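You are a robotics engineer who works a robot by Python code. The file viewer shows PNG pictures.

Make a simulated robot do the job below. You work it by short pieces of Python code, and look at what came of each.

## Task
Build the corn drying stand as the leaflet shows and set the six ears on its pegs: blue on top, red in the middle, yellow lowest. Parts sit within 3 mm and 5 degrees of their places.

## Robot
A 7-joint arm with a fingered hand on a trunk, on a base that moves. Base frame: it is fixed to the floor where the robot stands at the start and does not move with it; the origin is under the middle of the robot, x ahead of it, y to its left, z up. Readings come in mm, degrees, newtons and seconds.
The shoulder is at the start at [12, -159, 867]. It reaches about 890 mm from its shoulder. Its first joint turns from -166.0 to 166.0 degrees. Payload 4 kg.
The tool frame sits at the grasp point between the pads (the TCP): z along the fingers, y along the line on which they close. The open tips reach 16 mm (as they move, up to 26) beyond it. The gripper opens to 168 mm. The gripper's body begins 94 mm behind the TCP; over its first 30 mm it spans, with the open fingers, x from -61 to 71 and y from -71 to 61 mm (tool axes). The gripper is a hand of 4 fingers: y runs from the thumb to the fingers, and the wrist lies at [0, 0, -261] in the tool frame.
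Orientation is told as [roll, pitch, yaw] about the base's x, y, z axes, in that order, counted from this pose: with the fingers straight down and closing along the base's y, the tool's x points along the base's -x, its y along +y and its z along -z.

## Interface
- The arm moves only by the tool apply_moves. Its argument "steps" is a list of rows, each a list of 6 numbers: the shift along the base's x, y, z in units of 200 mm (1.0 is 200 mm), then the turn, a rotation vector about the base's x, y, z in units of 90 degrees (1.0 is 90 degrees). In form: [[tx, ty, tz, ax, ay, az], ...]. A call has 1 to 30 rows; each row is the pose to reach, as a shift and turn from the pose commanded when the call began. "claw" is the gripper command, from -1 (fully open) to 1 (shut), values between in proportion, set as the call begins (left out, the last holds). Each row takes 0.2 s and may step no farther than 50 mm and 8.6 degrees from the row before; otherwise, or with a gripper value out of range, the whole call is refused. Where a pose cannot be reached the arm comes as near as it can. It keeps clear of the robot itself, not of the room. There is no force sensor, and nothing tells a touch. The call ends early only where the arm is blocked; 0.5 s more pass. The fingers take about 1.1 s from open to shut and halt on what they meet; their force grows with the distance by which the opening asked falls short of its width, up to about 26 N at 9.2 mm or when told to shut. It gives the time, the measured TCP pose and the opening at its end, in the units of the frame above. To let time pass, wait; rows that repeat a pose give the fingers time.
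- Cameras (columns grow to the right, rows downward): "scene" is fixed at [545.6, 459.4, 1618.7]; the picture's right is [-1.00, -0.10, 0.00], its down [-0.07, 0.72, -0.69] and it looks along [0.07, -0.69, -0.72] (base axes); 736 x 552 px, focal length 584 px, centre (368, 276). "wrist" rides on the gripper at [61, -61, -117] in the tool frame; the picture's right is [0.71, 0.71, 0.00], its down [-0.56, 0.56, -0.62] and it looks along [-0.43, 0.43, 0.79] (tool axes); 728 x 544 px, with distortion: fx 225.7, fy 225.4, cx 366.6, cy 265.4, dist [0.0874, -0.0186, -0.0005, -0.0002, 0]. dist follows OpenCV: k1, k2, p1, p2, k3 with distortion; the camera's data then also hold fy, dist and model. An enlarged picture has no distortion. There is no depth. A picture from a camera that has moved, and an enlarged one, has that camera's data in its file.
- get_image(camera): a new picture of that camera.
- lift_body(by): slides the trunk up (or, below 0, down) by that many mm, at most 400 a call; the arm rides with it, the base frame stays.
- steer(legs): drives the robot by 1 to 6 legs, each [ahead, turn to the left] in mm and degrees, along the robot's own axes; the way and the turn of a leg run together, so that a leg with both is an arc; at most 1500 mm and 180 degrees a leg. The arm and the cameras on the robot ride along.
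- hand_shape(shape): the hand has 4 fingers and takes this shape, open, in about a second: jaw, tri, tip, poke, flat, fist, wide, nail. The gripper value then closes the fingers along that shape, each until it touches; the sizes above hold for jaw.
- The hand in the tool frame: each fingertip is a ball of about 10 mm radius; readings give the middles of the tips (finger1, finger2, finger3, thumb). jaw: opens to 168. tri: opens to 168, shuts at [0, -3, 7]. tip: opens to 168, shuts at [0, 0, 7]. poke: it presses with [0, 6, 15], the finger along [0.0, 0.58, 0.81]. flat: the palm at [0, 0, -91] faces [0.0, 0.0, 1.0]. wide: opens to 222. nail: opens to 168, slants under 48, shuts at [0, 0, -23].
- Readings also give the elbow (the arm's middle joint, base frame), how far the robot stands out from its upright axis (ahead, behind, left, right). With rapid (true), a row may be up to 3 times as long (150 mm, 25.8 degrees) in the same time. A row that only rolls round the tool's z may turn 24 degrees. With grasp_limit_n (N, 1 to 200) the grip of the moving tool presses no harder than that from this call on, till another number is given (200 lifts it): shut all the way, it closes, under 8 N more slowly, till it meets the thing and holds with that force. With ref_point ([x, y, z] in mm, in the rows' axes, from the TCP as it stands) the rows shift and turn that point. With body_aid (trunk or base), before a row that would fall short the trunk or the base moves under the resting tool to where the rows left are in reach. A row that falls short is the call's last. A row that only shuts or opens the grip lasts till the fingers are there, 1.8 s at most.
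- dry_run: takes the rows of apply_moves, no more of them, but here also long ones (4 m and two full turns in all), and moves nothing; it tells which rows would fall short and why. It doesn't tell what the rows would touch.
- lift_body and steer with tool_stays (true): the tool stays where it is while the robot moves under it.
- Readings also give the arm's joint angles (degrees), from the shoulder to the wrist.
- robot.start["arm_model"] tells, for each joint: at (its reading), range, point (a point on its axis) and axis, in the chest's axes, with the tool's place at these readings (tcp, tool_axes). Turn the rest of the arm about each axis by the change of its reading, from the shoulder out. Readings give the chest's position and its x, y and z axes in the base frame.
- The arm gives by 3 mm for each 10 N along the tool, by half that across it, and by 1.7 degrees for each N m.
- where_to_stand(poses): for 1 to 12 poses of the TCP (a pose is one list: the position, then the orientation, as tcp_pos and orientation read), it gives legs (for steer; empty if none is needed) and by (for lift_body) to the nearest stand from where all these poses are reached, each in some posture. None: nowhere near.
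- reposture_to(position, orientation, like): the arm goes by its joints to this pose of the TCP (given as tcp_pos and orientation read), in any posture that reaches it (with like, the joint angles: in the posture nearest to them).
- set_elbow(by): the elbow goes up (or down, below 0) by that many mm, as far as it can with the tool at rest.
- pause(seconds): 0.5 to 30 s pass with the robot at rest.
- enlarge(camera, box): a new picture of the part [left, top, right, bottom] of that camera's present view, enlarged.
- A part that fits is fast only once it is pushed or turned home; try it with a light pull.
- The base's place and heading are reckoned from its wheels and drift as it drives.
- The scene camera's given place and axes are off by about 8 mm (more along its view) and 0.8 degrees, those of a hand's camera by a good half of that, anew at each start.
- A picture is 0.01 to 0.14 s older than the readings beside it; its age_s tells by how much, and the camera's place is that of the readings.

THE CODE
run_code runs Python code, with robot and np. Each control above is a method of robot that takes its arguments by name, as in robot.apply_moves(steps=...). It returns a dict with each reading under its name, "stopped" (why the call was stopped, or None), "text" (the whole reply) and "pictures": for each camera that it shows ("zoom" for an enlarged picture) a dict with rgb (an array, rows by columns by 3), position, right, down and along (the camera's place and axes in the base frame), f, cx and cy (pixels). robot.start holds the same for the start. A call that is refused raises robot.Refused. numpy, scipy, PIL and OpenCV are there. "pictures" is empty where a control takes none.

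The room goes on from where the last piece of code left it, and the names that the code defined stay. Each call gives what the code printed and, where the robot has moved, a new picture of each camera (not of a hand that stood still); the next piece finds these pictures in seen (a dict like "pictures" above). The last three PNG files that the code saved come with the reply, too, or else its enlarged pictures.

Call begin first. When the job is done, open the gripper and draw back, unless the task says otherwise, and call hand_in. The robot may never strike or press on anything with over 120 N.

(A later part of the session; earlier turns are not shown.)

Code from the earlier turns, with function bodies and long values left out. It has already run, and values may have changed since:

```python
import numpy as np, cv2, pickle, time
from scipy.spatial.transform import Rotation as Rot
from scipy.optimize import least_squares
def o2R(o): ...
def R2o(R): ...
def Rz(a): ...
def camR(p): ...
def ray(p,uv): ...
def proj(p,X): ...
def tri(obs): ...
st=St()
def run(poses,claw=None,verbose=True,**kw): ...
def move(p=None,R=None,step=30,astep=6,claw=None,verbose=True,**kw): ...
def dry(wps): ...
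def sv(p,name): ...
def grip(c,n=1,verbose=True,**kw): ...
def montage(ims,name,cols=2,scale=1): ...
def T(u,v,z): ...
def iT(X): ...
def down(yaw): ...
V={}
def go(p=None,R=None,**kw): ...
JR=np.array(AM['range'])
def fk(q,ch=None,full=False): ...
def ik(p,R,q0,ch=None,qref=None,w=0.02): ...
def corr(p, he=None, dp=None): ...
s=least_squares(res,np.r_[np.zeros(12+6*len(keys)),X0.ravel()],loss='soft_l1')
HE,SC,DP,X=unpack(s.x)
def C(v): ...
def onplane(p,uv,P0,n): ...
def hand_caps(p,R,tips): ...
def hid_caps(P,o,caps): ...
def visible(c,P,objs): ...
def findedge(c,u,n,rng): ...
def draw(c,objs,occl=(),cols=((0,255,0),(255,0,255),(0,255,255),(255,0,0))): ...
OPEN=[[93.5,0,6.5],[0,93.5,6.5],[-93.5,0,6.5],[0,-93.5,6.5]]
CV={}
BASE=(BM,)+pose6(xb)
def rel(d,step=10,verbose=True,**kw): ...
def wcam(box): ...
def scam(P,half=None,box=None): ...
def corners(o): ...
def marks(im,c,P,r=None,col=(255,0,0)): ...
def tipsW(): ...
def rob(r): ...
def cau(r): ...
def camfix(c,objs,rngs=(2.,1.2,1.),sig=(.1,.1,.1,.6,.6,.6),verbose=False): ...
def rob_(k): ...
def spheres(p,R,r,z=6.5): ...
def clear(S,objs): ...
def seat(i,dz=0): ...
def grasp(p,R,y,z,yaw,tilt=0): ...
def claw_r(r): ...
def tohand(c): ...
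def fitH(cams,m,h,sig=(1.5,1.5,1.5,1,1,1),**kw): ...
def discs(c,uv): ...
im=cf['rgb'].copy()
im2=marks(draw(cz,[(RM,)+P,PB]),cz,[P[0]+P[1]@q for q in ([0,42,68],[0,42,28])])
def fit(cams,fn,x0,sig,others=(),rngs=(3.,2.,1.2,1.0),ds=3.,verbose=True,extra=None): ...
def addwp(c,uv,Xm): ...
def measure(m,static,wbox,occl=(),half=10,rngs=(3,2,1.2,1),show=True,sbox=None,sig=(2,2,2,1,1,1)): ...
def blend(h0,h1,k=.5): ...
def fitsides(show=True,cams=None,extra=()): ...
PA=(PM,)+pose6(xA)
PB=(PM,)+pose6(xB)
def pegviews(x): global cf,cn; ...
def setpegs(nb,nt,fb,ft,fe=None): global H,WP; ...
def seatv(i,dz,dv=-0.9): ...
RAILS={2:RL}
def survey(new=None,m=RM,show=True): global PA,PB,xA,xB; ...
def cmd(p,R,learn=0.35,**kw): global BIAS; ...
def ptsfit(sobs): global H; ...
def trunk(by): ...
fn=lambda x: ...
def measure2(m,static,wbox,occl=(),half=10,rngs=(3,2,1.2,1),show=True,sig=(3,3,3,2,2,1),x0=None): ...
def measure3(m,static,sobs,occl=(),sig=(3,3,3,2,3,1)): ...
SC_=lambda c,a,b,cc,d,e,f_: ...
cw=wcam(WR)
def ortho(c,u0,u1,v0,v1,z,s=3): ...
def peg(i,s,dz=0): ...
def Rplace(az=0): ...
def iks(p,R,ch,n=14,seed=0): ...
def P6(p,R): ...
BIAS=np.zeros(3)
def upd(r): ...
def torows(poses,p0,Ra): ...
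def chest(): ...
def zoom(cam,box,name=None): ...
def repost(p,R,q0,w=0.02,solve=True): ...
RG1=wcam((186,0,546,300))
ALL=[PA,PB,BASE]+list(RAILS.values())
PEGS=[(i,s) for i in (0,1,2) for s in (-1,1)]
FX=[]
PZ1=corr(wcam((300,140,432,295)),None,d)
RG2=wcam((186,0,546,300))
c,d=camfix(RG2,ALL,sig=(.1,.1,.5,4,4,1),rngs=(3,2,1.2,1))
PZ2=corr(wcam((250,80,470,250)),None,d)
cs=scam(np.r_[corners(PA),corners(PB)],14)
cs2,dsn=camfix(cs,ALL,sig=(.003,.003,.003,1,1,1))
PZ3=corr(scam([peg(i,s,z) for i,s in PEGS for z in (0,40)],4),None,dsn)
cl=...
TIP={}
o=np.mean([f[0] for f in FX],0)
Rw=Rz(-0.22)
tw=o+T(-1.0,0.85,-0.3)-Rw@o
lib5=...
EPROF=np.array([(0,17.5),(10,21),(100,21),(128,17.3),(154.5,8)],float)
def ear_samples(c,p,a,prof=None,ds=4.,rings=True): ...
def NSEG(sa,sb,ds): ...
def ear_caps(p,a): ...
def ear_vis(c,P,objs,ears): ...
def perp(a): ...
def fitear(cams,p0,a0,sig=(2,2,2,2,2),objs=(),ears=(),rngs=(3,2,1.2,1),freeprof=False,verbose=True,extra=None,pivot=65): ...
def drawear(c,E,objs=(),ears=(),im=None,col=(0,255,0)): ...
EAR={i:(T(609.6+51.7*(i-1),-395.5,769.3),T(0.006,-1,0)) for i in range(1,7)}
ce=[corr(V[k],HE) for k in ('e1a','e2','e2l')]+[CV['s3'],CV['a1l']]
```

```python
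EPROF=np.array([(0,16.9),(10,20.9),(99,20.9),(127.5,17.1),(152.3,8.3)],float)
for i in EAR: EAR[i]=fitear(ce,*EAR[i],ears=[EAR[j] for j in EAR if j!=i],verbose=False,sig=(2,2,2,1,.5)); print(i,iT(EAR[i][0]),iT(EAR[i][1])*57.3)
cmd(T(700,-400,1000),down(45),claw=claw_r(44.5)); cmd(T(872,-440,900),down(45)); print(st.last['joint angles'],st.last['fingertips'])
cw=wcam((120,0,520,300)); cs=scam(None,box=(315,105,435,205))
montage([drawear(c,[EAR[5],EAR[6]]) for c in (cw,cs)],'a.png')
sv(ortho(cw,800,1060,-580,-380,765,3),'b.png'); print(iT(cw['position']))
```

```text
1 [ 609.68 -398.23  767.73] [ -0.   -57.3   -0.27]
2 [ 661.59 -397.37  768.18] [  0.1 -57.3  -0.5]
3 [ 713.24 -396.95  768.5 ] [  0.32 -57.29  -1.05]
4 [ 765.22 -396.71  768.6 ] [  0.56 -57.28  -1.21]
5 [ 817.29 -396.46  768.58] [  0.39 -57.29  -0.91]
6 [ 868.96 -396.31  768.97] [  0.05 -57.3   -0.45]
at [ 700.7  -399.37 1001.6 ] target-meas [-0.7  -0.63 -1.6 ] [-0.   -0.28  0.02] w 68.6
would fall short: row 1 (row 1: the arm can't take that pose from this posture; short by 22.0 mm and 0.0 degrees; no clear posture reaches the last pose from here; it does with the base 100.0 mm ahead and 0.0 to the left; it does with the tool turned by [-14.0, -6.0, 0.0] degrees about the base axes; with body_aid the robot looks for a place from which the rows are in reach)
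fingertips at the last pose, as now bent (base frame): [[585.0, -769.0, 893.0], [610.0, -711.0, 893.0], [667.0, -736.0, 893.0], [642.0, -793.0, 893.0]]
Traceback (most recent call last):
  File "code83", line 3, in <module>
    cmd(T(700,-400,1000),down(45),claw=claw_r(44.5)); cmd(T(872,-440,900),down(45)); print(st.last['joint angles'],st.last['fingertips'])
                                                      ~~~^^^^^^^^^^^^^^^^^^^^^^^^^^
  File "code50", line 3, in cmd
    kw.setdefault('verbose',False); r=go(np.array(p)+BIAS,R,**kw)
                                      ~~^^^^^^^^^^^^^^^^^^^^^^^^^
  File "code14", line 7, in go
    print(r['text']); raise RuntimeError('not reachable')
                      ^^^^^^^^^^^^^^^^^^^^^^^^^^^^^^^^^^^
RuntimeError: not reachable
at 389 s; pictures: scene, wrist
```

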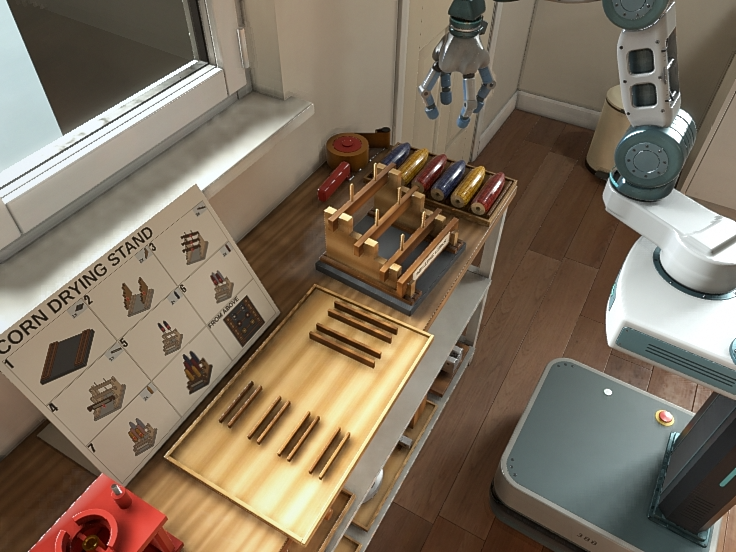

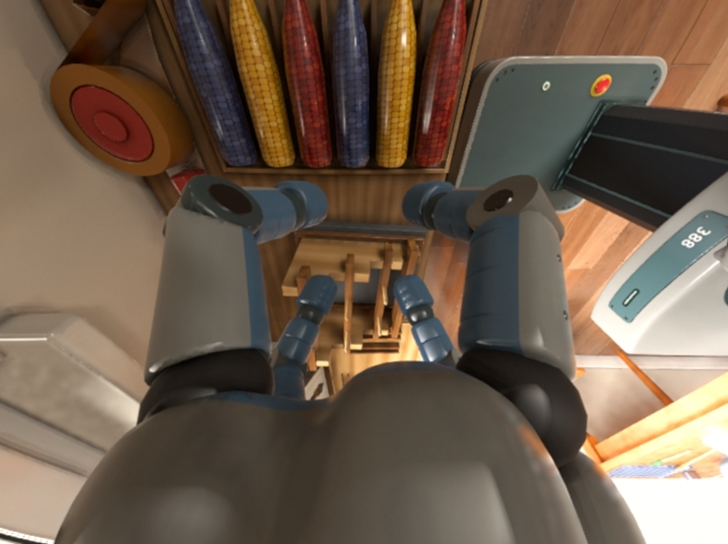

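```python
def ikJ1(p,R,ch,j1,q0):
    def f(q):
        a,B=fk(np.r_[j1,q],ch); return np.r_[a-p,Rot.from_matrix(B@R.T).as_rotvec(degrees=True)*4]
    s=least_squares(f,np.array(q0[1:],float),bounds=(JR[1:,0],JR[1:,1]),max_nfev=40); return np.r_[j1,s.x],np.linalg.norm(s.fun)
cp_,cR_=chest()
for du in (0,45):
    print('forward',du)
    for nm,p,R,czs,j1s,q0 in [('E6',T(874,-461,777),down(45),[1050],[12],[12,0,60,50,0,70,-140]),('E6up',T(860,-461,860),down(45),[1050],[12],[12,0,60,50,0,70,-140]),('E5',T(817,-461,777),down(45),[1050],[12],[12,0,60,50,0,70,-140]),
        ('blue-',peg(0,-1,80),Rplace(),[700,800],[-45,-60],[-60,65,-20,130,0,-20,135]),('yel-',peg(2,-1,80),Rplace(),[560,640,720],[-45,-60,-70],[-60,65,-40,130,0,0,135]),('yel+',peg(2,1,80),Rplace(),[560,640,720],[-60],[-60,65,-40,130,0,0,135])]:
        for cz in czs:
            for j1 in j1s:
                ch=(np.r_[(cp_+cR_[:,0]*du)[:2],cz],cR_); q,e=ikJ1(p,R,ch,j1,q0)
                if e<1: print('  ',nm,cz,q.round(),'elbow',((fk(q,ch,True)[2][3]-ch[0])@cR_).round())
```

```text
forward 0
   E5 1050 [  12.    0.   60.   61.   -0.   60. -149.] elbow [462. -86. 101.]
   blue- 700 [-45.  46. -17. 111.   1.  -4. 135.] elbow [134. 119. 261.]
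   blue- 700 [-60.  69.  -9. 104.  -6.  -5. 135.] elbow [136. 145. 265.]
   blue- 800 [-45.  46. -14. 129.   1. -24. 135.] elbow [147. 118. 263.]
   blue- 800 [-60.  69.  -6. 121.  -7. -25. 132.] elbow [150. 143. 265.]
   yel- 560 [-45.  44. -39. 112.   3.  17. 134.] elbow [ 40. 116. 226.]
   yel- 560 [-60.  77. -31. 107. -16.  14. 139.] elbow [ 42. 176. 243.]
   yel- 560 [-70.  89. -25. 103. -17.  12. 139.] elbow [ 41. 183. 252.]
   yel- 640 [-45.  45. -45. 131.   3.   4. 135.] elbow [ 19. 116. 212.]
   yel- 640 [-60.  77. -36. 126. -15.  -1. 135.] elbow [ 25. 180. 234.]
   yel- 640 [-70.  89. -29. 122. -17.  -3. 134.] elbow [ 26. 187. 247.]
   yel- 720 [-45.  44. -46. 147.   3. -11. 136.] elbow [ 15. 116. 209.]
   yel- 720 [-60.  78. -35. 142. -16. -16. 130.] elbow [ 28. 180. 236.]
   yel- 720 [-70.  90. -27. 137. -18. -19. 129.] elbow [ 33. 186. 249.]
   yel+ 560 [-60.  26. -28. 104.  37.  11. 127.] elbow [ 68.  94. 249.]
   yel+ 640 [-60.  27. -32. 124.  36.  -2. 136.] elbow [ 53.  85. 242.]
   yel+ 720 [-60.  26. -30. 140.  38. -16. 147.] elbow [ 60.  87. 245.]
forward 45
   E6 1050 [  12.   -0.   63.   54.   -0.   63. -148.] elbow [467. -85.  86.]
   E6up 1050 [  12.    0.   51.   59.   -0.   70. -149.] elbow [444. -82. 137.]
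   E5 1050 [  12.    1.   50.   80.   -0.   50. -150.] elbow [439. -86. 143.]
   blue- 700 [-45.  47. -27. 119.   0.  -2. 135.] elbow [ 90. 121. 250.]
   blue- 700 [-60.  71. -19. 112.  -9.  -4. 134.] elbow [ 93. 154. 260.]
   blue- 800 [-45.  47. -25. 137.   0. -22. 135.] elbow [ 99. 120. 253.]
   blue- 800 [-60.  71. -16. 130. -10. -24. 131.] elbow [105. 151. 262.]
   yel- 560 [-45.  63. -48. 115. -16.  22. 141.] elbow [ 15. 169. 203.]
   yel- 560 [-60.  95. -39. 111. -34.  15. 145.] elbow [ 30. 223. 226.]
   yel- 560 [-70. 101. -34. 108. -29.  14. 143.] elbow [ 18. 215. 238.]
   yel- 640 [-45.  39. -55. 135.   9.  10. 133.] elbow [-16.  97. 179.]
   yel- 640 [-60.  93. -45. 131. -31.   4. 137.] elbow [  9. 232. 210.]
   yel- 640 [-70. 100. -38. 128. -28.   1. 135.] elbow [  0. 224. 228.]
   yel- 720 [-70. 101. -38. 144. -30. -14. 127.] elbow [  2. 225. 228.]
   yel+ 560 [-60.   6. -34. 107.  57.   9. 121.] elbow [ 75.  50. 238.]
   yel+ 640 [-60.   7. -39. 128.  56.   1. 134.] elbow [ 60.  33. 226.]
   yel+ 720 [-60.   6. -39. 146.  57.  -9. 149.] elbow [ 62.  33. 226.]
at 389 s; pictures: none, as the robot has not moved
```

```python
def drive(legs):
    global BIAS
    p0=st.p.copy(); r=upd(robot.steer(legs=legs)); st.cp,st.cR=st.p+BIAS,st.R.copy(); print('chest',iT(chest()[0]),'tcp',iT(st.p),r['stopped'])
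def register(box=(186,0,546,360),objs=None,apply=True,ears=()):
    c=wcam(box); c['caps']=c['caps']+[k for e in ears for k in ear_caps(*e)]
    c2,d=camfix(c,objs or ALL,sig=(.1,.1,.3,3,3,.7),rngs=(3,2,1.2,1)); print('register',iT(d[:3]),iT(d[3:]))
    if apply:
        Rw=Rz(d[2]); o=c['position']; tw=o+d[3:]*[1,1,0.5]-Rw@o
        st.WR,st.Wt=Rw@st.WR,Rw@st.Wt+tw; st.cp=Rw@st.cp+tw; st.cR=Rw@st.cR; upd(st.last)
    return c2
drive([[45,0]])
cmd(T(740,-290,1000),down(45)); register()
cmd(T(780,-440,930),down(45)); cmd(T(862,-445,865),down(45)); print(st.last['joint angles'],st.last['fingertips'])
cw=wcam((120,0,520,300)); cs=scam(None,box=(315,105,435,205))
montage([drawear(c,[EAR[5],EAR[6]]) for c in (cw,cs)],'a.png')
sv(ortho(cw,800,1060,-580,-380,765,3),'b.png'); print(iT(cw['position']))
```

```text
chest [ 145.54 -301.29 1052.6 ] tcp [ 743.44 -400.03  998.3 ] None
at [ 738.36 -286.27 1002.7 ] target-meas [ 1.64 -3.73 -2.7 ] [ 0.   -0.14 -0.08] w 69.1
register [ 0.01 -0.   -0.11] [-1.1   1.01 -0.03]
at [ 781.3  -439.87  931.58] target-meas [-1.3  -0.13 -1.58] [-0.07 -0.21  0.03] w 69.1
at [ 862.09 -446.4   864.88] target-meas [-0.09  1.4   0.12] [-0.07 -0.07  0.03] w 69.1
[20.9, -13.1, 52.0, 56.9, 0.0, 71.1, -144.3] [[44.5, -0.4, 6.8], [0.5, 44.1, 7.0], [-44.1, -0.8, 7.1], [-0.4, -43.8, 7.3]]
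[ 860.56 -532.49  982.2 ]
at 395 s; pictures: scene, wrist, a.png, b.png
```

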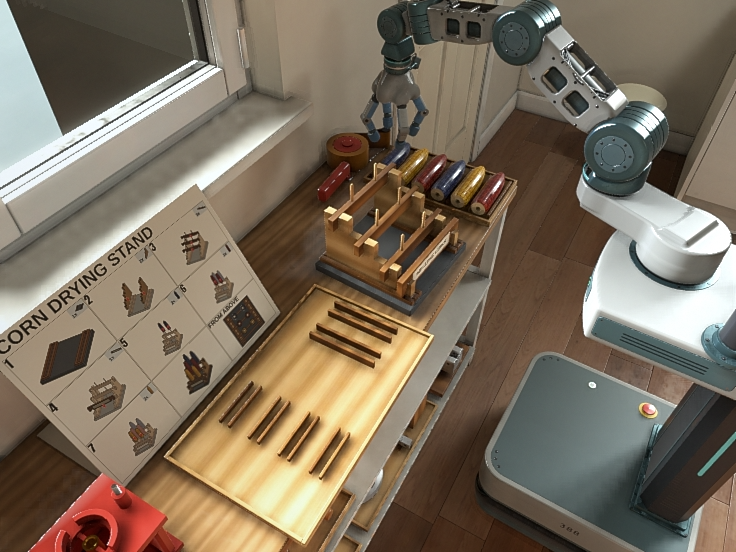

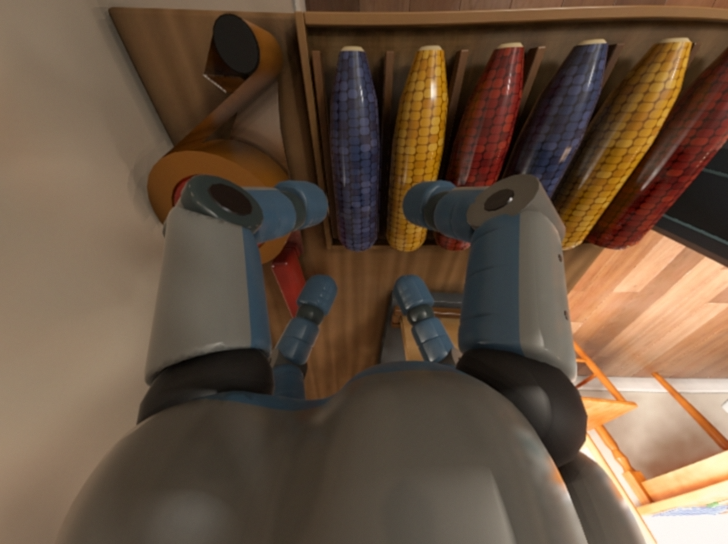

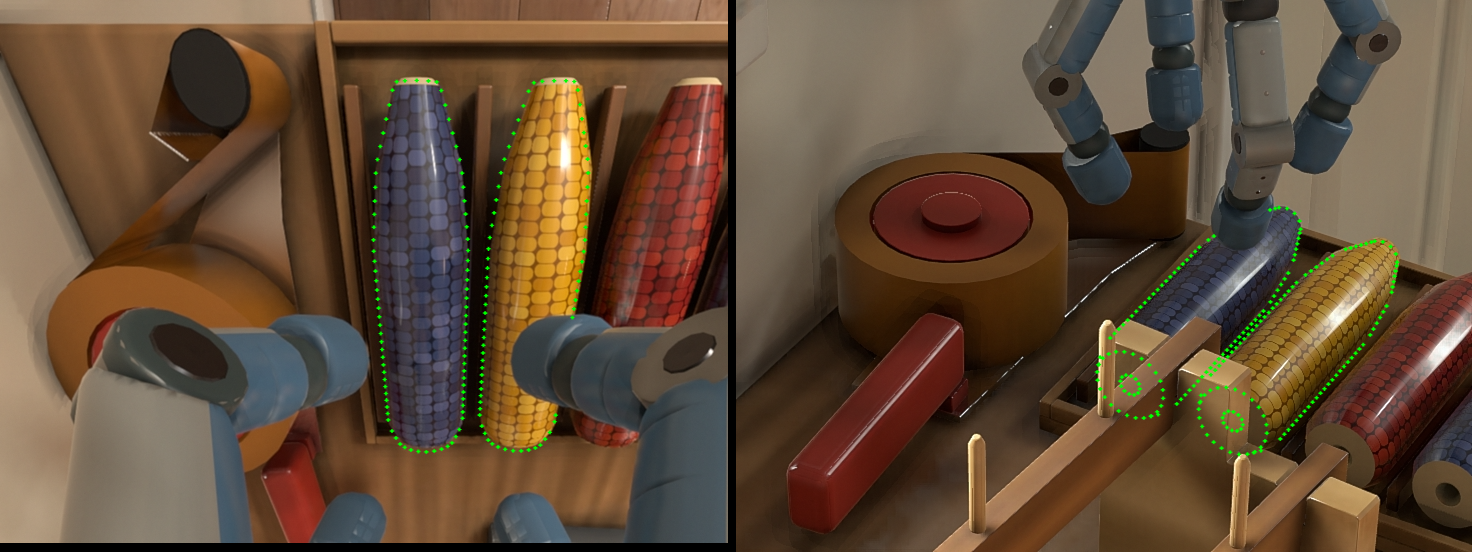

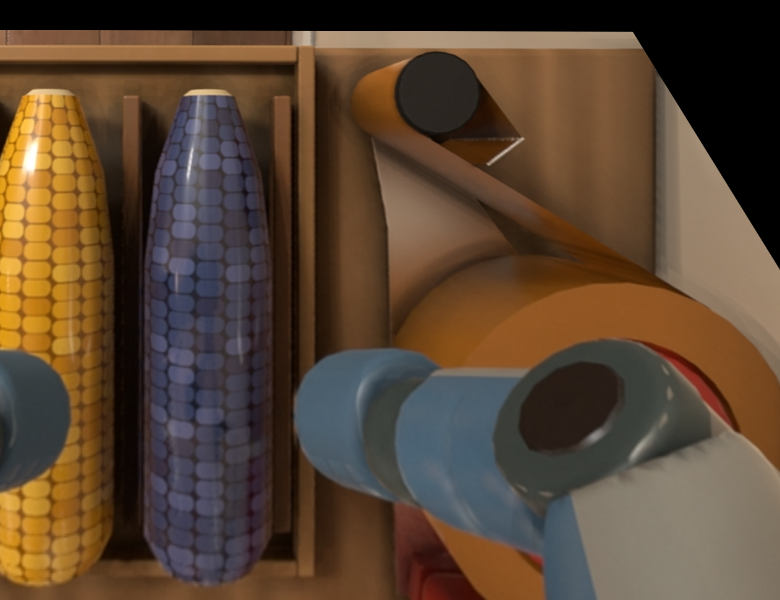

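```python
print('rim corner',iT(tri([(cw,(367,442)),(cs,(304,398))])[0]), 'divider',iT(tri([(corr(V['e2'],HE),(166,57)),(CV['s3'],(585,242))])[0]))
def eargrasp(e,s=64,du=0,h=0):
    p,a=e; ah=np.array([a[0],a[1],0]); ah/=np.linalg.norm(ah); yaw=np.degrees(np.arctan2(*(iT(ah)[[0,1]]*[1,-1])))
    R=down(45+yaw); return p+a*s+T(du,0,0)+[0,0,7+h],R
G,RG=eargrasp(EAR[6],64,4.5)
cmd(G+[0,0,45],RG,step=12); cmd(G+[0,0,28],RG,step=6)
ims=[]
for h in (20,14,9):
    cmd(G+[0,0,h],RG,step=2,learn=0); print(st.last['fingertips'])
    cw=wcam((216,30,516,330)); ims.append(marks(drawear(cw,[EAR[4],EAR[5],EAR[6]]),cw,tipsW(),10))
    if abs(st.p[2]-G[2]-h)>2.8: break
cs=scam(None,box=(345,115,445,190)); montage(ims+[drawear(cs,[EAR[5],EAR[6]],ALL)],'a.png')
```

```text
rim corner [ 906.86 -382.89  755.9 ] divider [ 634.2  -546.8   761.83]
at [ 872.45 -461.22  820.98] target-meas [ 1.06  0.92 -0.52] [0.   0.   0.08] w 69.1
at [ 873.47 -460.03  804.48] target-meas [ 0.05 -0.28 -1.02] [0.   0.   0.08] w 69.1
at [ 872.99 -461.21  794.48] target-meas [0.52 0.9  0.98] [0.   0.   0.08] w 69.1
[[44.5, -0.4, 6.8], [0.5, 44.1, 7.0], [-44.1, -0.8, 7.1], [-0.4, -43.8, 7.3]]
at [ 873.15 -460.05  789.98] target-meas [ 0.36 -0.25 -0.52] [0.   0.   0.08] w 69.2
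[[44.5, 0.2, 6.1], [0.5, 44.1, 7.0], [-44.1, -0.8, 7.1], [-0.4, -43.8, 7.3]]
at [ 874.06 -459.88  785.68] target-meas [-0.54 -0.42 -1.22] [0.   0.   0.08] w 69.0
[[45.5, 0.1, 6.7], [0.5, 44.1, 7.0], [-44.1, -0.8, 7.1], [-0.4, -43.8, 7.3]]
at 403 s; pictures: scene, wrist, a.png
```

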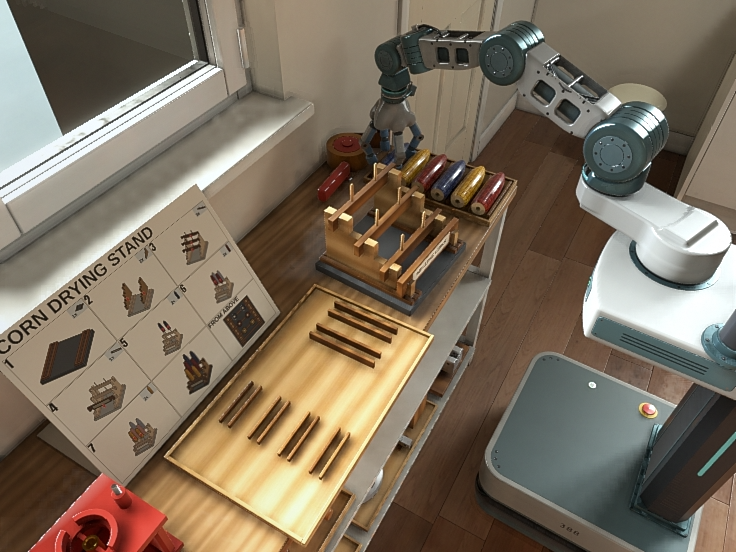

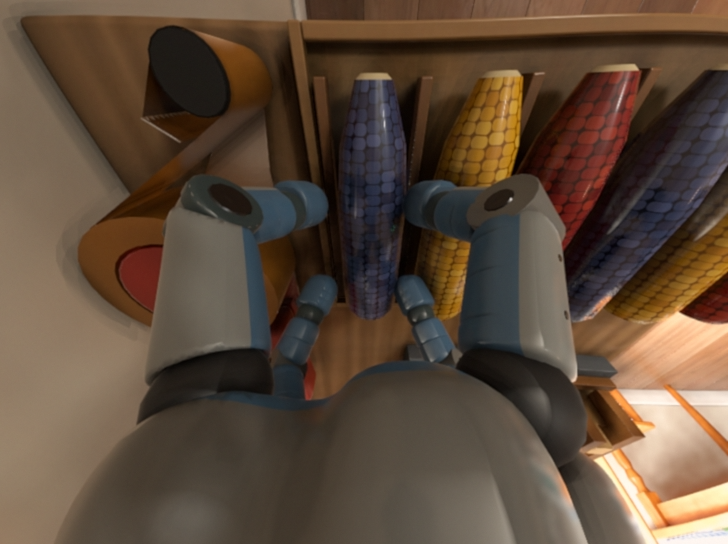

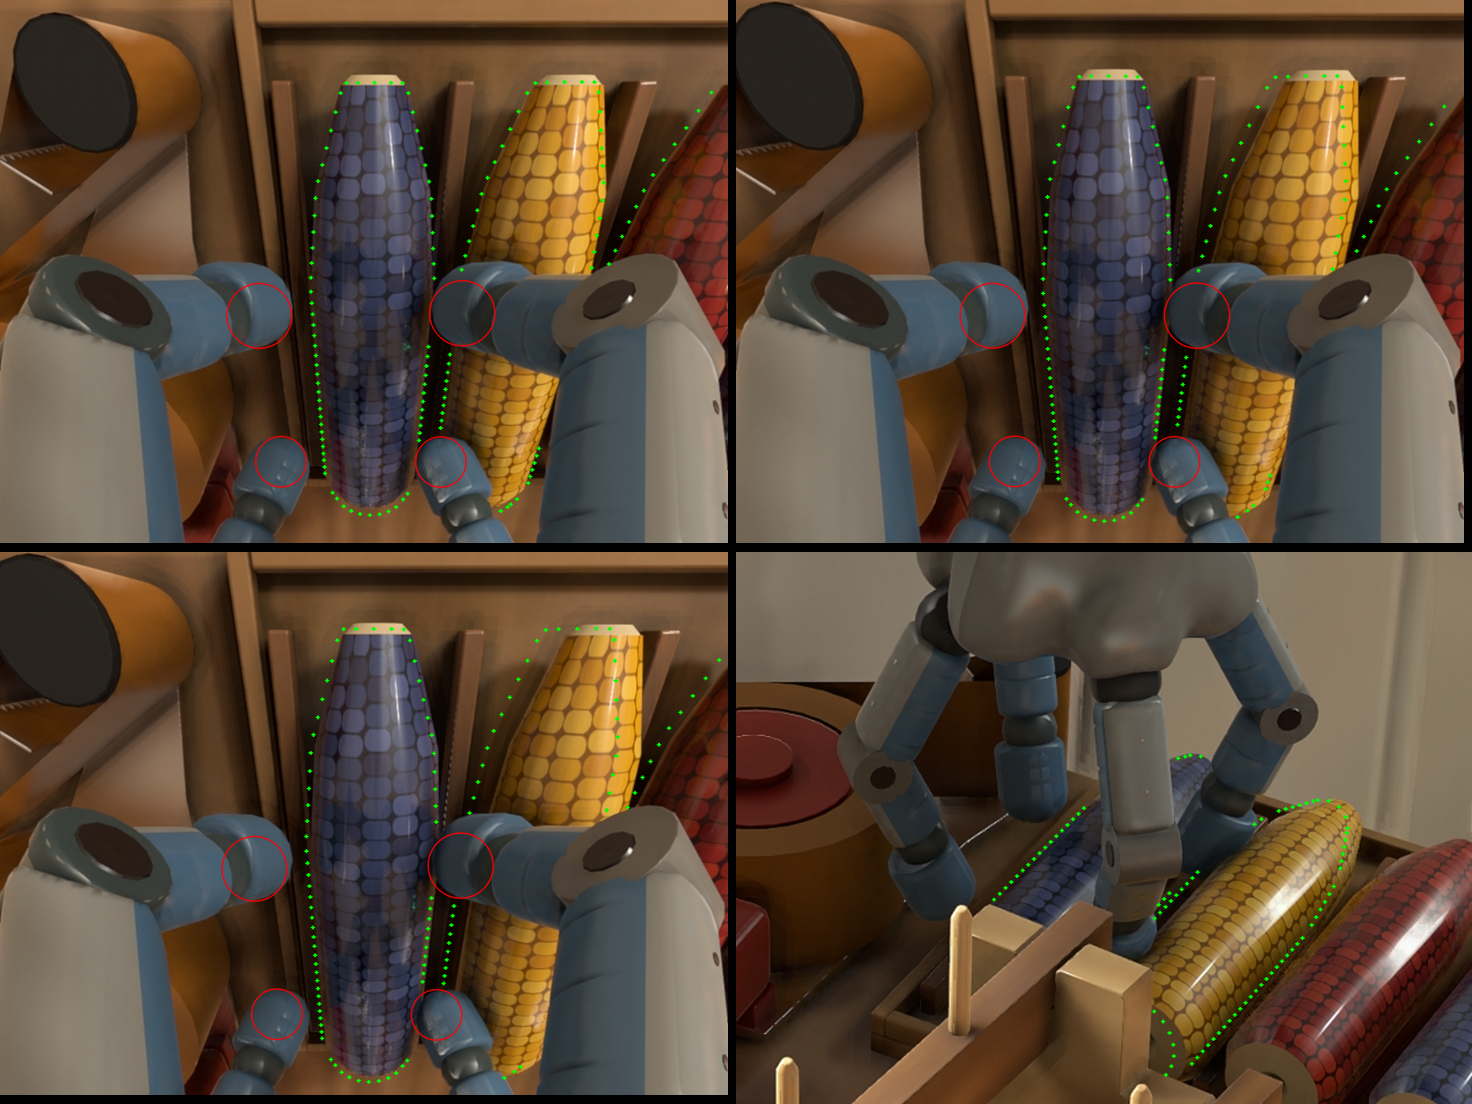

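```python
ims=[]
for h,du in ((6,1.5),(3,2.8)):
    cmd(G+T(du,0,h),RG,step=1.5,learn=0); print(st.last['fingertips'])
cw=wcam((216,30,516,330)); ims.append(marks(drawear(cw,[EAR[4],EAR[5],EAR[6]]),cw,tipsW(),10))
grip(1.0,n=2,grasp_limit_n=15)
cw=wcam((216,30,516,330)); ims.append(marks(drawear(cw,[EAR[4],EAR[5],EAR[6]]),cw,tipsW(),10))
montage(ims,'a.png'); print(iT(tipsW()))
```

```text
at [ 875.32 -459.78  784.58] target-meas [-0.3  -0.53 -3.12] [ 0.   -0.14  0.08] w 69.3
[[45.5, 0.1, 6.7], [0.5, 44.1, 7.0], [-44.1, -0.8, 7.1], [-0.4, -43.8, 7.3]]
at [ 877.75 -459.61  777.38] target-meas [-1.43 -0.7   1.08] [0.   0.   0.08] w 69.5
[[46.4, 0.0, 6.9], [-0.1, 44.9, 7.7], [-44.1, -0.8, 7.1], [-0.4, -43.8, 7.3]]
t=406.1 pos [ 623.5 -772.6  778.4] ori [ 0.  -0.1 21.8] w 57.1 stop=None [[42.0, 0.0, 5.6], [-1.0, 42.2, 6.1], [-33.7, 0.1, 6.3], [-0.6, -33.8, 6.3]]
[[ 846.86 -488.81  772.41]
 [ 847.45 -428.56  771.99]
 [ 900.34 -435.24  771.84]
 [ 900.88 -482.61  771.78]]
at 406 s; pictures: scene, wrist, a.png
```

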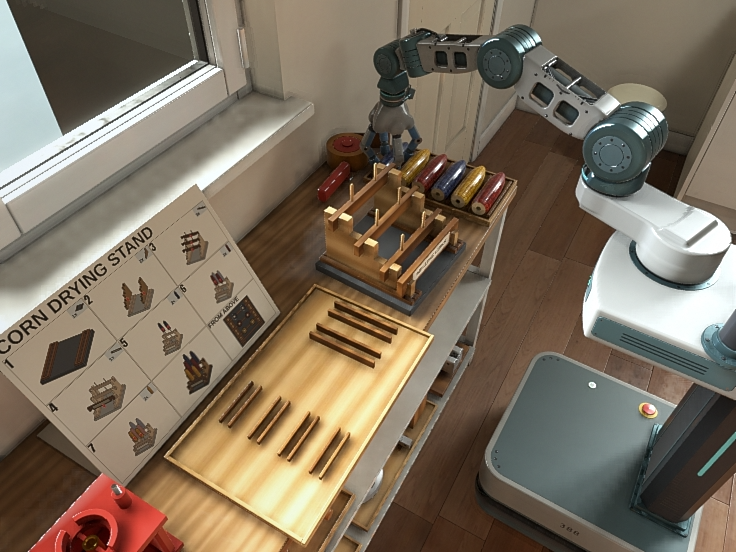

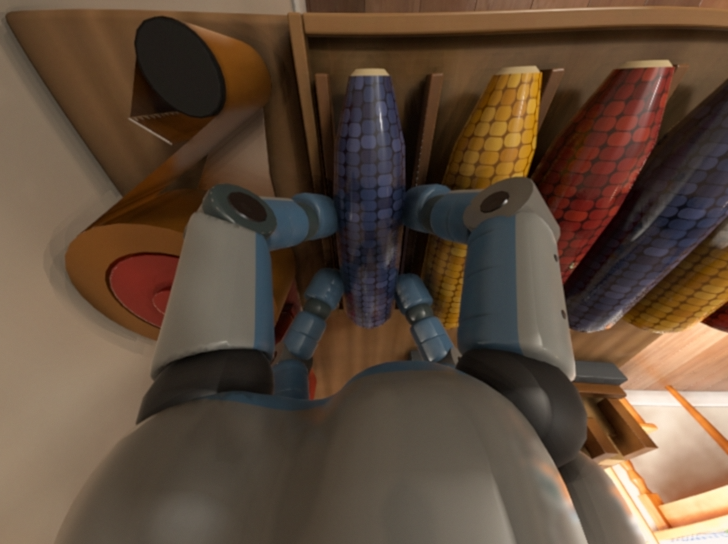

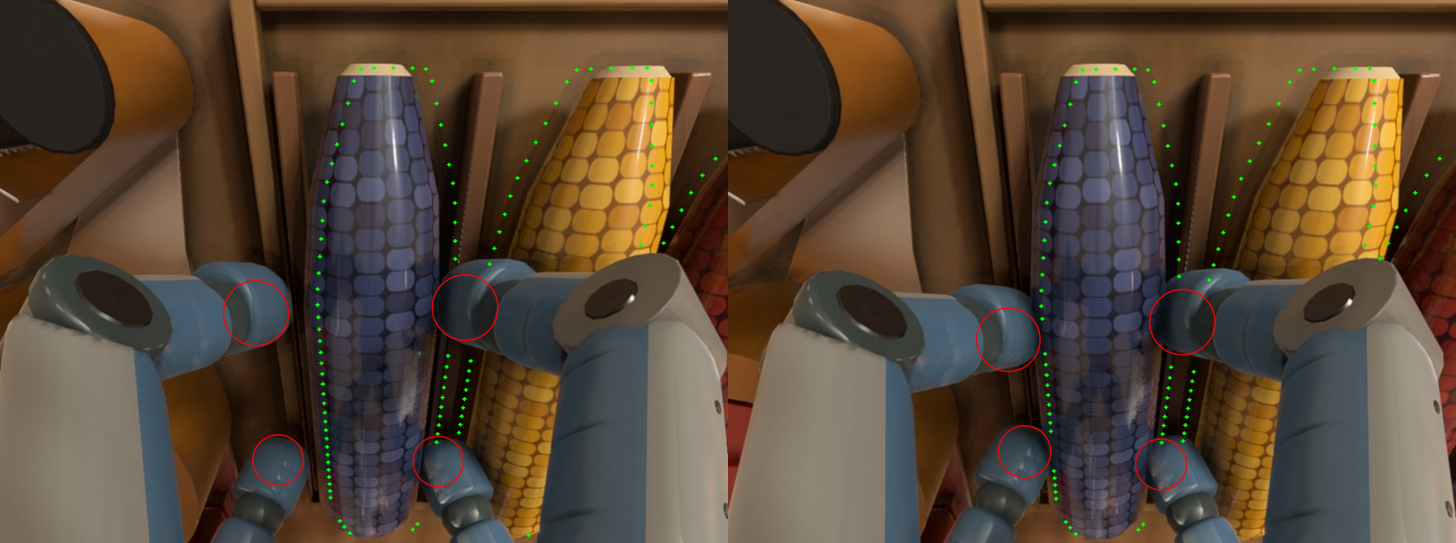

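```python
def ehand(e): return st.R.T@(e[0]-st.p),st.R.T@e[1]
def eworld(h): return st.p+st.R@h[0],st.R@h[1]
WE=(216,30,516,345)
e=fitear([wcam(WE)],EAR[6][0]+T(4.8,0,0),EAR[6][1],sig=(2,.3,2,1.5,.3),ears=[EAR[5]]); print(iT(e[0]),iT(e[1])*57.3); HEAR=ehand(e); print(HEAR)
rel((0,0,8),step=3); rel((0,0,17),step=5); print(st.last['fingertips'])
c1=wcam(WE); upd(robot.pause(seconds=4)); print(st.last['fingertips'],st.last['gripper_width']); c2=wcam(WE)
montage([drawear(c,[eworld(HEAR)]) for c in (c1,c2)],'a.png')
```

```text
earfit [ 1.31  0.32  0.86 -0.28 -0.21] [(57, 0.1)]
[ 872.13 -397.17  768.41] [  0.33 -57.3   -0.25]
(array([-40.64,  46.97,   9.74]), array([ 0.7 , -0.71,  0.  ]))
at [ 875.51 -457.95  788.38] cmd-meas [ 0.98 -3.61 -4.51] [-0.07  0.07  0.08] w 57.1
at [ 877.84 -461.09  802.18] cmd-meas [-1.35 -0.47 -1.31] [-0.   -0.    0.08] w 57.1
[[40.5, 0.3, 6.6], [-1.0, 42.2, 6.1], [-33.7, 0.1, 6.3], [-0.6, -33.8, 6.3]]
[[40.5, 0.3, 6.6], [-1.0, 42.2, 6.1], [-33.7, 0.1, 6.3], [-0.4, -35.0, 5.8]] 57.5
at 413 s; pictures: scene, wrist, a.png
```

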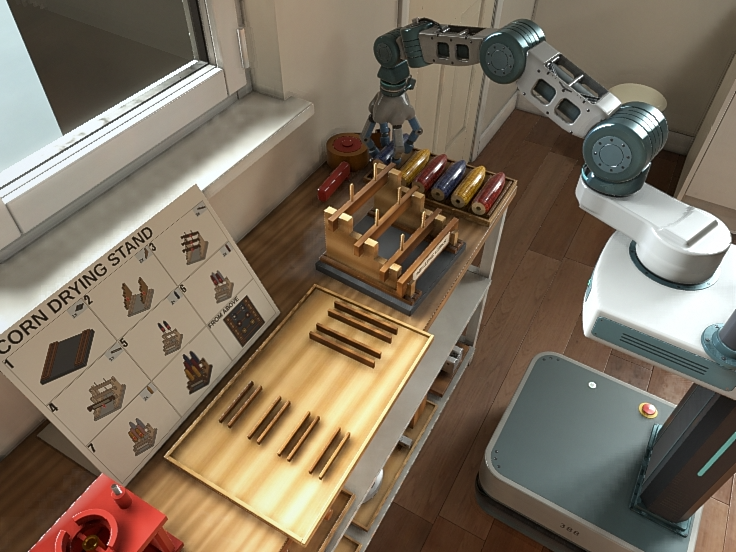

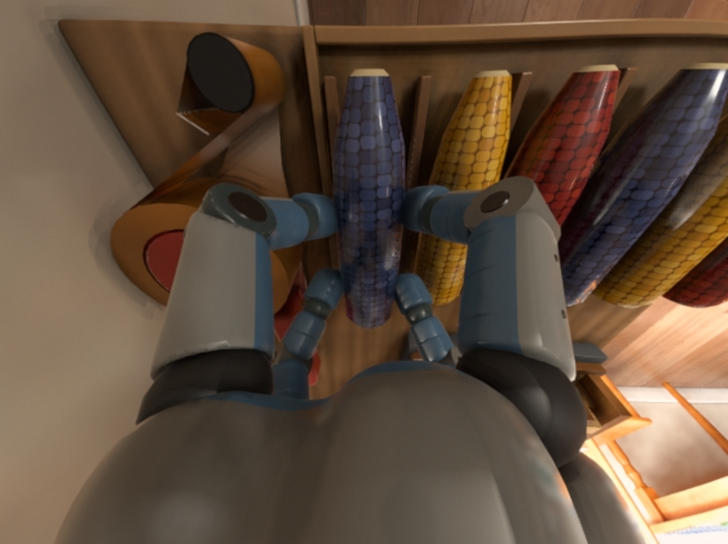

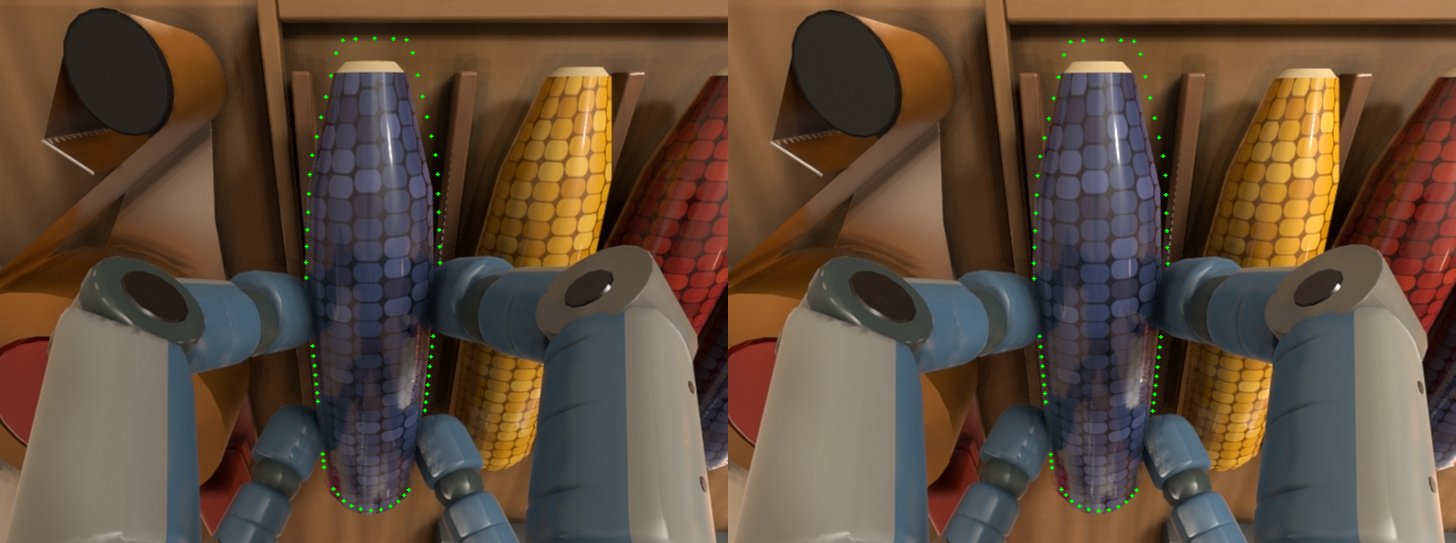

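```python
D=[]
for k,v in V.items():
    if v['cam']=='wrist':
        p,R=v['tcp']; D.append(np.r_[R.T@(v['position']-p),Rot.from_matrix(R.T@camR(v)).as_euler('xyz',degrees=True)])
D=np.array(D); print(D.mean(0),D.std(0))
for c in (c1,c2,cw):
    p,R=c['tcp']; print(R.T@(c['position']-p),Rot.from_matrix(R.T@camR(c)).as_euler('xyz',degrees=True),c['f'],c['cx'],c['cy'])
print(proj(c1,[eworld(HEAR)[0]+eworld(HEAR)[1]*152.3]),proj(cw,[EAR[6][0]+EAR[6][1]*152.3]),iT(cw['tcp'][0]),iT(cw['position']),iT(e[0]+e[1]*152.3))
```

```text
[  61.43  -61.13 -116.87  -37.9    -0.03   45.  ] [1.28 0.93 0.85 0.08 0.09 0.06]
[  59.29  -58.08 -116.41] [-37.79   0.18  44.89] 408.9 364.8 399.7
[  59.18  -58.04 -116.52] [-37.72   0.23  44.9 ] 408.9 364.8 399.7
[  62.26  -59.82 -116.62] [-37.7    0.26  44.95] 429.8 364.9 420.3
[[374.59  41.66]] [[387.37  70.69]] [ 876.56 -459.13  778.08] [ 874.66 -545.6   894.6 ] [ 873.01 -549.46  767.75]
at 413 s; pictures: none, as the robot has not moved
```

```python
import inspect
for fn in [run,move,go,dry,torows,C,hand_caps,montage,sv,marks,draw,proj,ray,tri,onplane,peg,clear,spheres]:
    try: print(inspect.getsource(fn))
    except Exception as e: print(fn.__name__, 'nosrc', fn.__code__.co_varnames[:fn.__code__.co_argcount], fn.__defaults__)
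print(st.last['text'])
rel((0,0,60),step=15)
print(st.last['fingertips'])
```

```text
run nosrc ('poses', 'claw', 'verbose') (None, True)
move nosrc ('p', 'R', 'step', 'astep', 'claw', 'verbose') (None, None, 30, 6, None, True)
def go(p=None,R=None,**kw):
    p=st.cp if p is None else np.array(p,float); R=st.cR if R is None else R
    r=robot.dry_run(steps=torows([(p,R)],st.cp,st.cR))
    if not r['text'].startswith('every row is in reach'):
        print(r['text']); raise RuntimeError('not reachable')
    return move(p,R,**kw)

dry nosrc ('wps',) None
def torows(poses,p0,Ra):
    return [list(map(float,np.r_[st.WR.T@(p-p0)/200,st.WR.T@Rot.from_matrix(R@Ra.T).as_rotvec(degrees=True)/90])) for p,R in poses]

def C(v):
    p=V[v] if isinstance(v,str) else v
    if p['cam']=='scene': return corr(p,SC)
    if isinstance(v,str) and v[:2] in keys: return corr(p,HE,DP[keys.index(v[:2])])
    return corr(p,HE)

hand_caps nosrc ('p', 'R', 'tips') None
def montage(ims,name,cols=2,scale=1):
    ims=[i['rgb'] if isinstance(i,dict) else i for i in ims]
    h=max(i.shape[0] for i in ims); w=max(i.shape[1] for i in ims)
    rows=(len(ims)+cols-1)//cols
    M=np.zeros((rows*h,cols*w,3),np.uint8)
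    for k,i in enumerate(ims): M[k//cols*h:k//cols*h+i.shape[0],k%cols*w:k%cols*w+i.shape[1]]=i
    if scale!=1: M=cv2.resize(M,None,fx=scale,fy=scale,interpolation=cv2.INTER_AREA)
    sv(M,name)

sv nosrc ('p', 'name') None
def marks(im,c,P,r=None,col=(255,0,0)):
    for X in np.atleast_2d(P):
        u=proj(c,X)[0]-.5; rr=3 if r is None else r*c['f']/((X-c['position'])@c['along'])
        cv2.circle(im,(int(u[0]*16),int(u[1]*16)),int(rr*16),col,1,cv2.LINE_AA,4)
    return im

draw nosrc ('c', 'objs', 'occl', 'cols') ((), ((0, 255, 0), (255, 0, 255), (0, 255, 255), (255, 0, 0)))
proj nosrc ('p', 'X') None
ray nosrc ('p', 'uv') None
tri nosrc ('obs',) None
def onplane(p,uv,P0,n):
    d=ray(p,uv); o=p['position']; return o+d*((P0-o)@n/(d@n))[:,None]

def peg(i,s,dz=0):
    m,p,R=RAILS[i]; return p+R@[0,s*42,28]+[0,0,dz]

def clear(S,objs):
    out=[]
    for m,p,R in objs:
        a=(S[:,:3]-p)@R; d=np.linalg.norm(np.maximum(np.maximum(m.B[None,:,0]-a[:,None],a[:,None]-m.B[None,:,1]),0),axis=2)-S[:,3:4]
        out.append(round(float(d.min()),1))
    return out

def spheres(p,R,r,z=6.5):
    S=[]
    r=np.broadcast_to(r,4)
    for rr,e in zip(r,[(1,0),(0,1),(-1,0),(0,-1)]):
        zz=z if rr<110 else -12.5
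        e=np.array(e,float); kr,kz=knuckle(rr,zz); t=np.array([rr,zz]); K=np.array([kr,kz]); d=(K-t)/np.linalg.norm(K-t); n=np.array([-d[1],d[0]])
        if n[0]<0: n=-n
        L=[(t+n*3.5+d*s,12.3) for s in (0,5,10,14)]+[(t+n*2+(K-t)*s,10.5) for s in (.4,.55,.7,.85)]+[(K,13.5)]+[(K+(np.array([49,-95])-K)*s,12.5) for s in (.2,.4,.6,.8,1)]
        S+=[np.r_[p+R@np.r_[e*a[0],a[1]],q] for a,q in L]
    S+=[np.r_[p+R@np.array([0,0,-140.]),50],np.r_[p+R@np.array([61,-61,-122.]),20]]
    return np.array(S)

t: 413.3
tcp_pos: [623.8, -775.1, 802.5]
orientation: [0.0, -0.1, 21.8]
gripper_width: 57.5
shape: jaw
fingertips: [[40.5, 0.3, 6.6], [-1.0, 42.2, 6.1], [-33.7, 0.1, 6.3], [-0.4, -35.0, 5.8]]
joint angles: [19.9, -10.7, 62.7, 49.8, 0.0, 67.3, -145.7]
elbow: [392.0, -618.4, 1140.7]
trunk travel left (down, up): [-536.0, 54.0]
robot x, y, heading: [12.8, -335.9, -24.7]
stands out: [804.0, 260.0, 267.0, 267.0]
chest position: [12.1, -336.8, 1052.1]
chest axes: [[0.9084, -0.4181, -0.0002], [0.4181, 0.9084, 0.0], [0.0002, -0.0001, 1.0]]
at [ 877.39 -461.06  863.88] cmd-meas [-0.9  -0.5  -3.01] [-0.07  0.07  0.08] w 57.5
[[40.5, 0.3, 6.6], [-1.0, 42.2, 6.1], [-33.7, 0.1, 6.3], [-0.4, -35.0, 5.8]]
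at 415 s; pictures: scene, wrist
```

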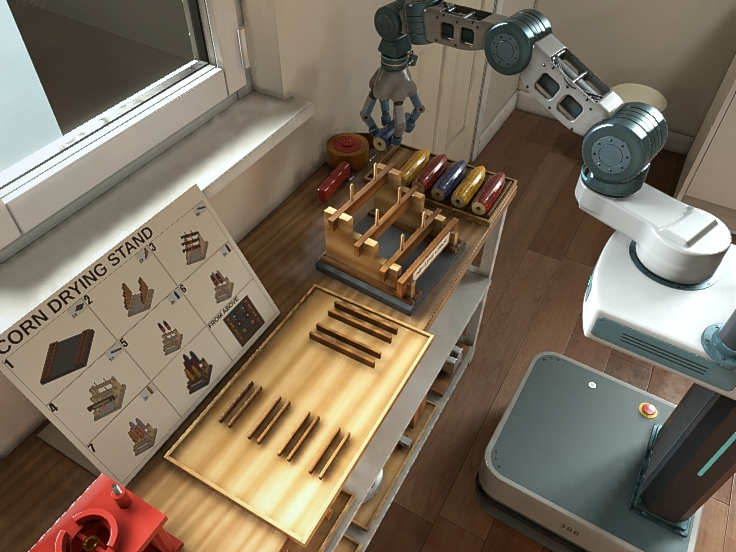

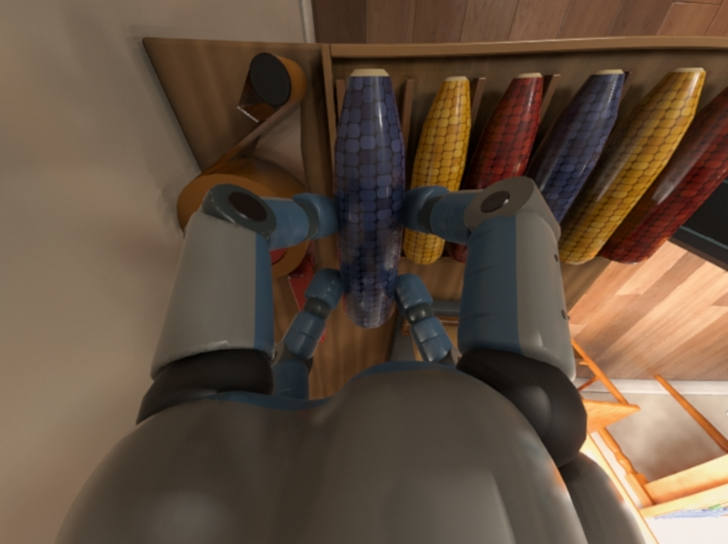

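```python
MR=Rot.from_euler('xyz',[-37.9,0,45],degrees=True).as_matrix(); print(MR.T)
def hcam(box=None):
    # wrist zoom expressed in the tool frame with a fixed hand-eye
    full=zoom('wrist',box or WE); q=dict(full)
    R=camR(full)
    q['position']=np.array([61.,-61,-117]); 
    q['raw']=(st.R.T@(full['position']-st.p), st.R.T@R)
    return q
q=hcam(); print(q['raw'], q['f'],q['cx'],q['cy'],q['rgb'].shape)
print(HEAR)
```

```text
[[ 0.71  0.71 -0.  ]
 [-0.56  0.56 -0.61]
 [-0.43  0.43  0.79]]
(array([  61.11,  -60.13, -115.31]), array([[ 0.71, -0.56, -0.43],
       [ 0.71,  0.56,  0.43],
       [ 0.  , -0.61,  0.79]])) 408.9 364.8 399.7 (543, 728, 3)
(array([-40.64,  46.97,   9.74]), array([ 0.7 , -0.71,  0.  ]))
at 415 s; pictures: 731_zoom.png
```

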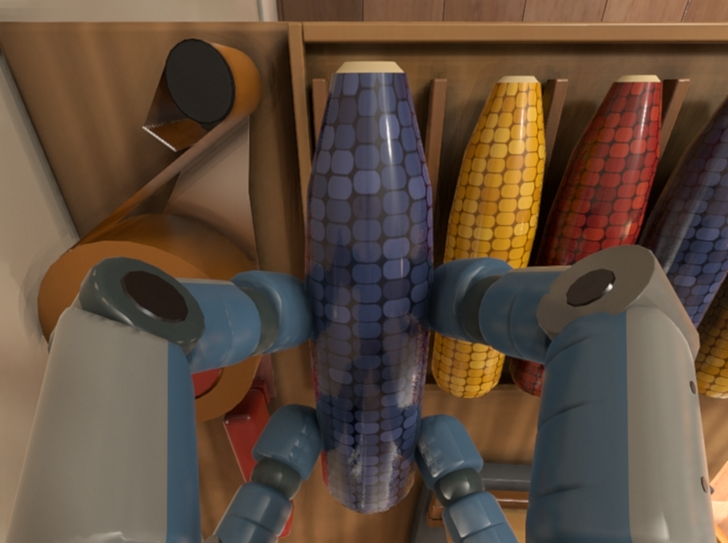

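```python
def hcam(box=None):
    q=dict(zoom('wrist',box or WE)); q['position']=np.array([61.,-61,-117]); q['right'],q['down'],q['along']=MR.T
    q=corr(q,HE); q['caps']=hand_caps(np.zeros(3),np.eye(3),st.last['fingertips']); return q
def toworld(c):
    q=dict(c); q['position']=st.p+st.R@c['position']
    for k in ('right','down','along'): q[k]=st.R@c[k]
    q['caps']=hand_caps(st.p,st.R,st.last['fingertips']); return q
h=hcam()
a0=np.array([.7071,-.7071,0]); p0=np.array([0,0,10.])-64*a0+np.array([2.4,2.4,0])*0+np.array([3,3,0])
r=fitear([h],p0,a0,sig=(3,3,3,3,3)); print(r)
im=drawear(h,r[:2]); sv(im,'a')
```

```text
earfit [ 1.36  0.58 -0.22  0.48  1.87] [(65, 0.14)]
(array([-42.96,  47.81,  11.54]), array([ 0.7 , -0.71, -0.03]))
Traceback (most recent call last):
  File "code93", line 11, in <module>
    im=drawear(h,r[:2]); sv(im,'a')
ValueError: too many values to unpack (expected 2)
at 415 s; pictures: 732_zoom.png
```

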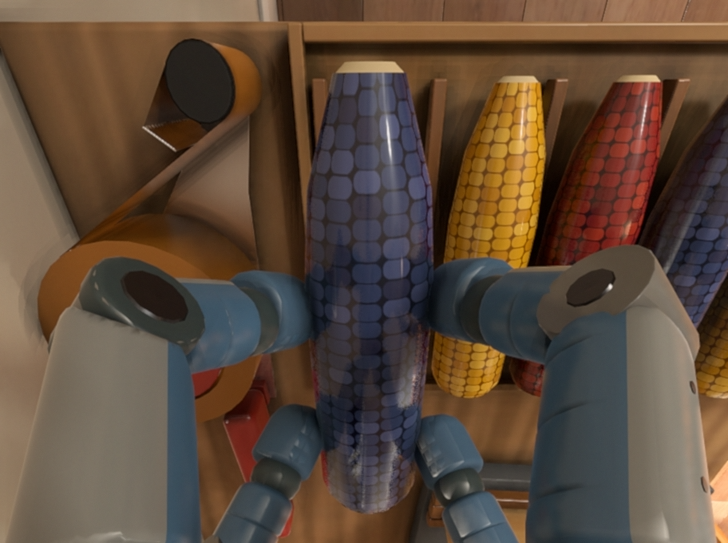

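```python
HEAR=r
im=drawear(h,[r]); 
e=eworld(r); s=scam(np.array([e[0],e[0]+153*e[1]]),half=20); im2=drawear(s,[e]); montage([im,im2],'a')
```

```text
Traceback (most recent call last):
  File "code94", line 3, in <module>
    e=eworld(r); s=scam(np.array([e[0],e[0]+153*e[1]]),half=20); im2=drawear(s,[e]); montage([im,im2],'a')
                                                                                     ~~~~~~~^^^^^^^^^^^^^^
  File "code7", line 12, in montage
    sv(M,name)
    ~~^^^^^^^^
ValueError: unknown file extension:
at 415 s; pictures: 733_zoom.png
```

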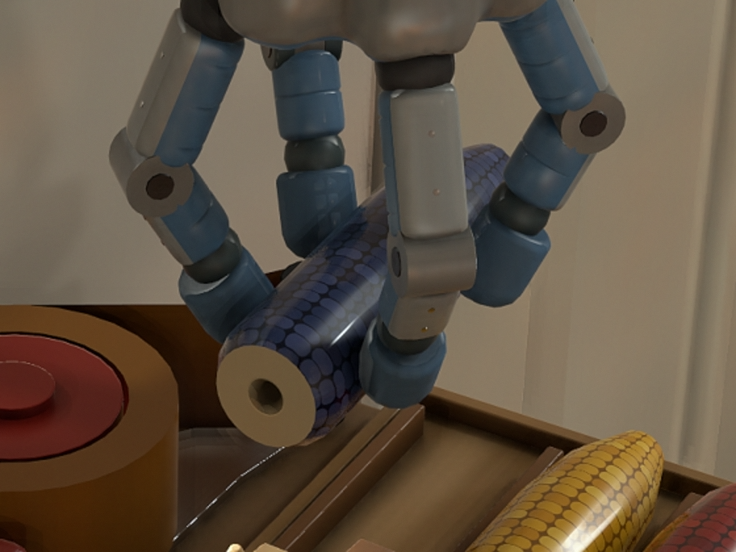

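```python
montage([im,im2],'a.png')
```

```text
at 415 s; pictures: a.png
```

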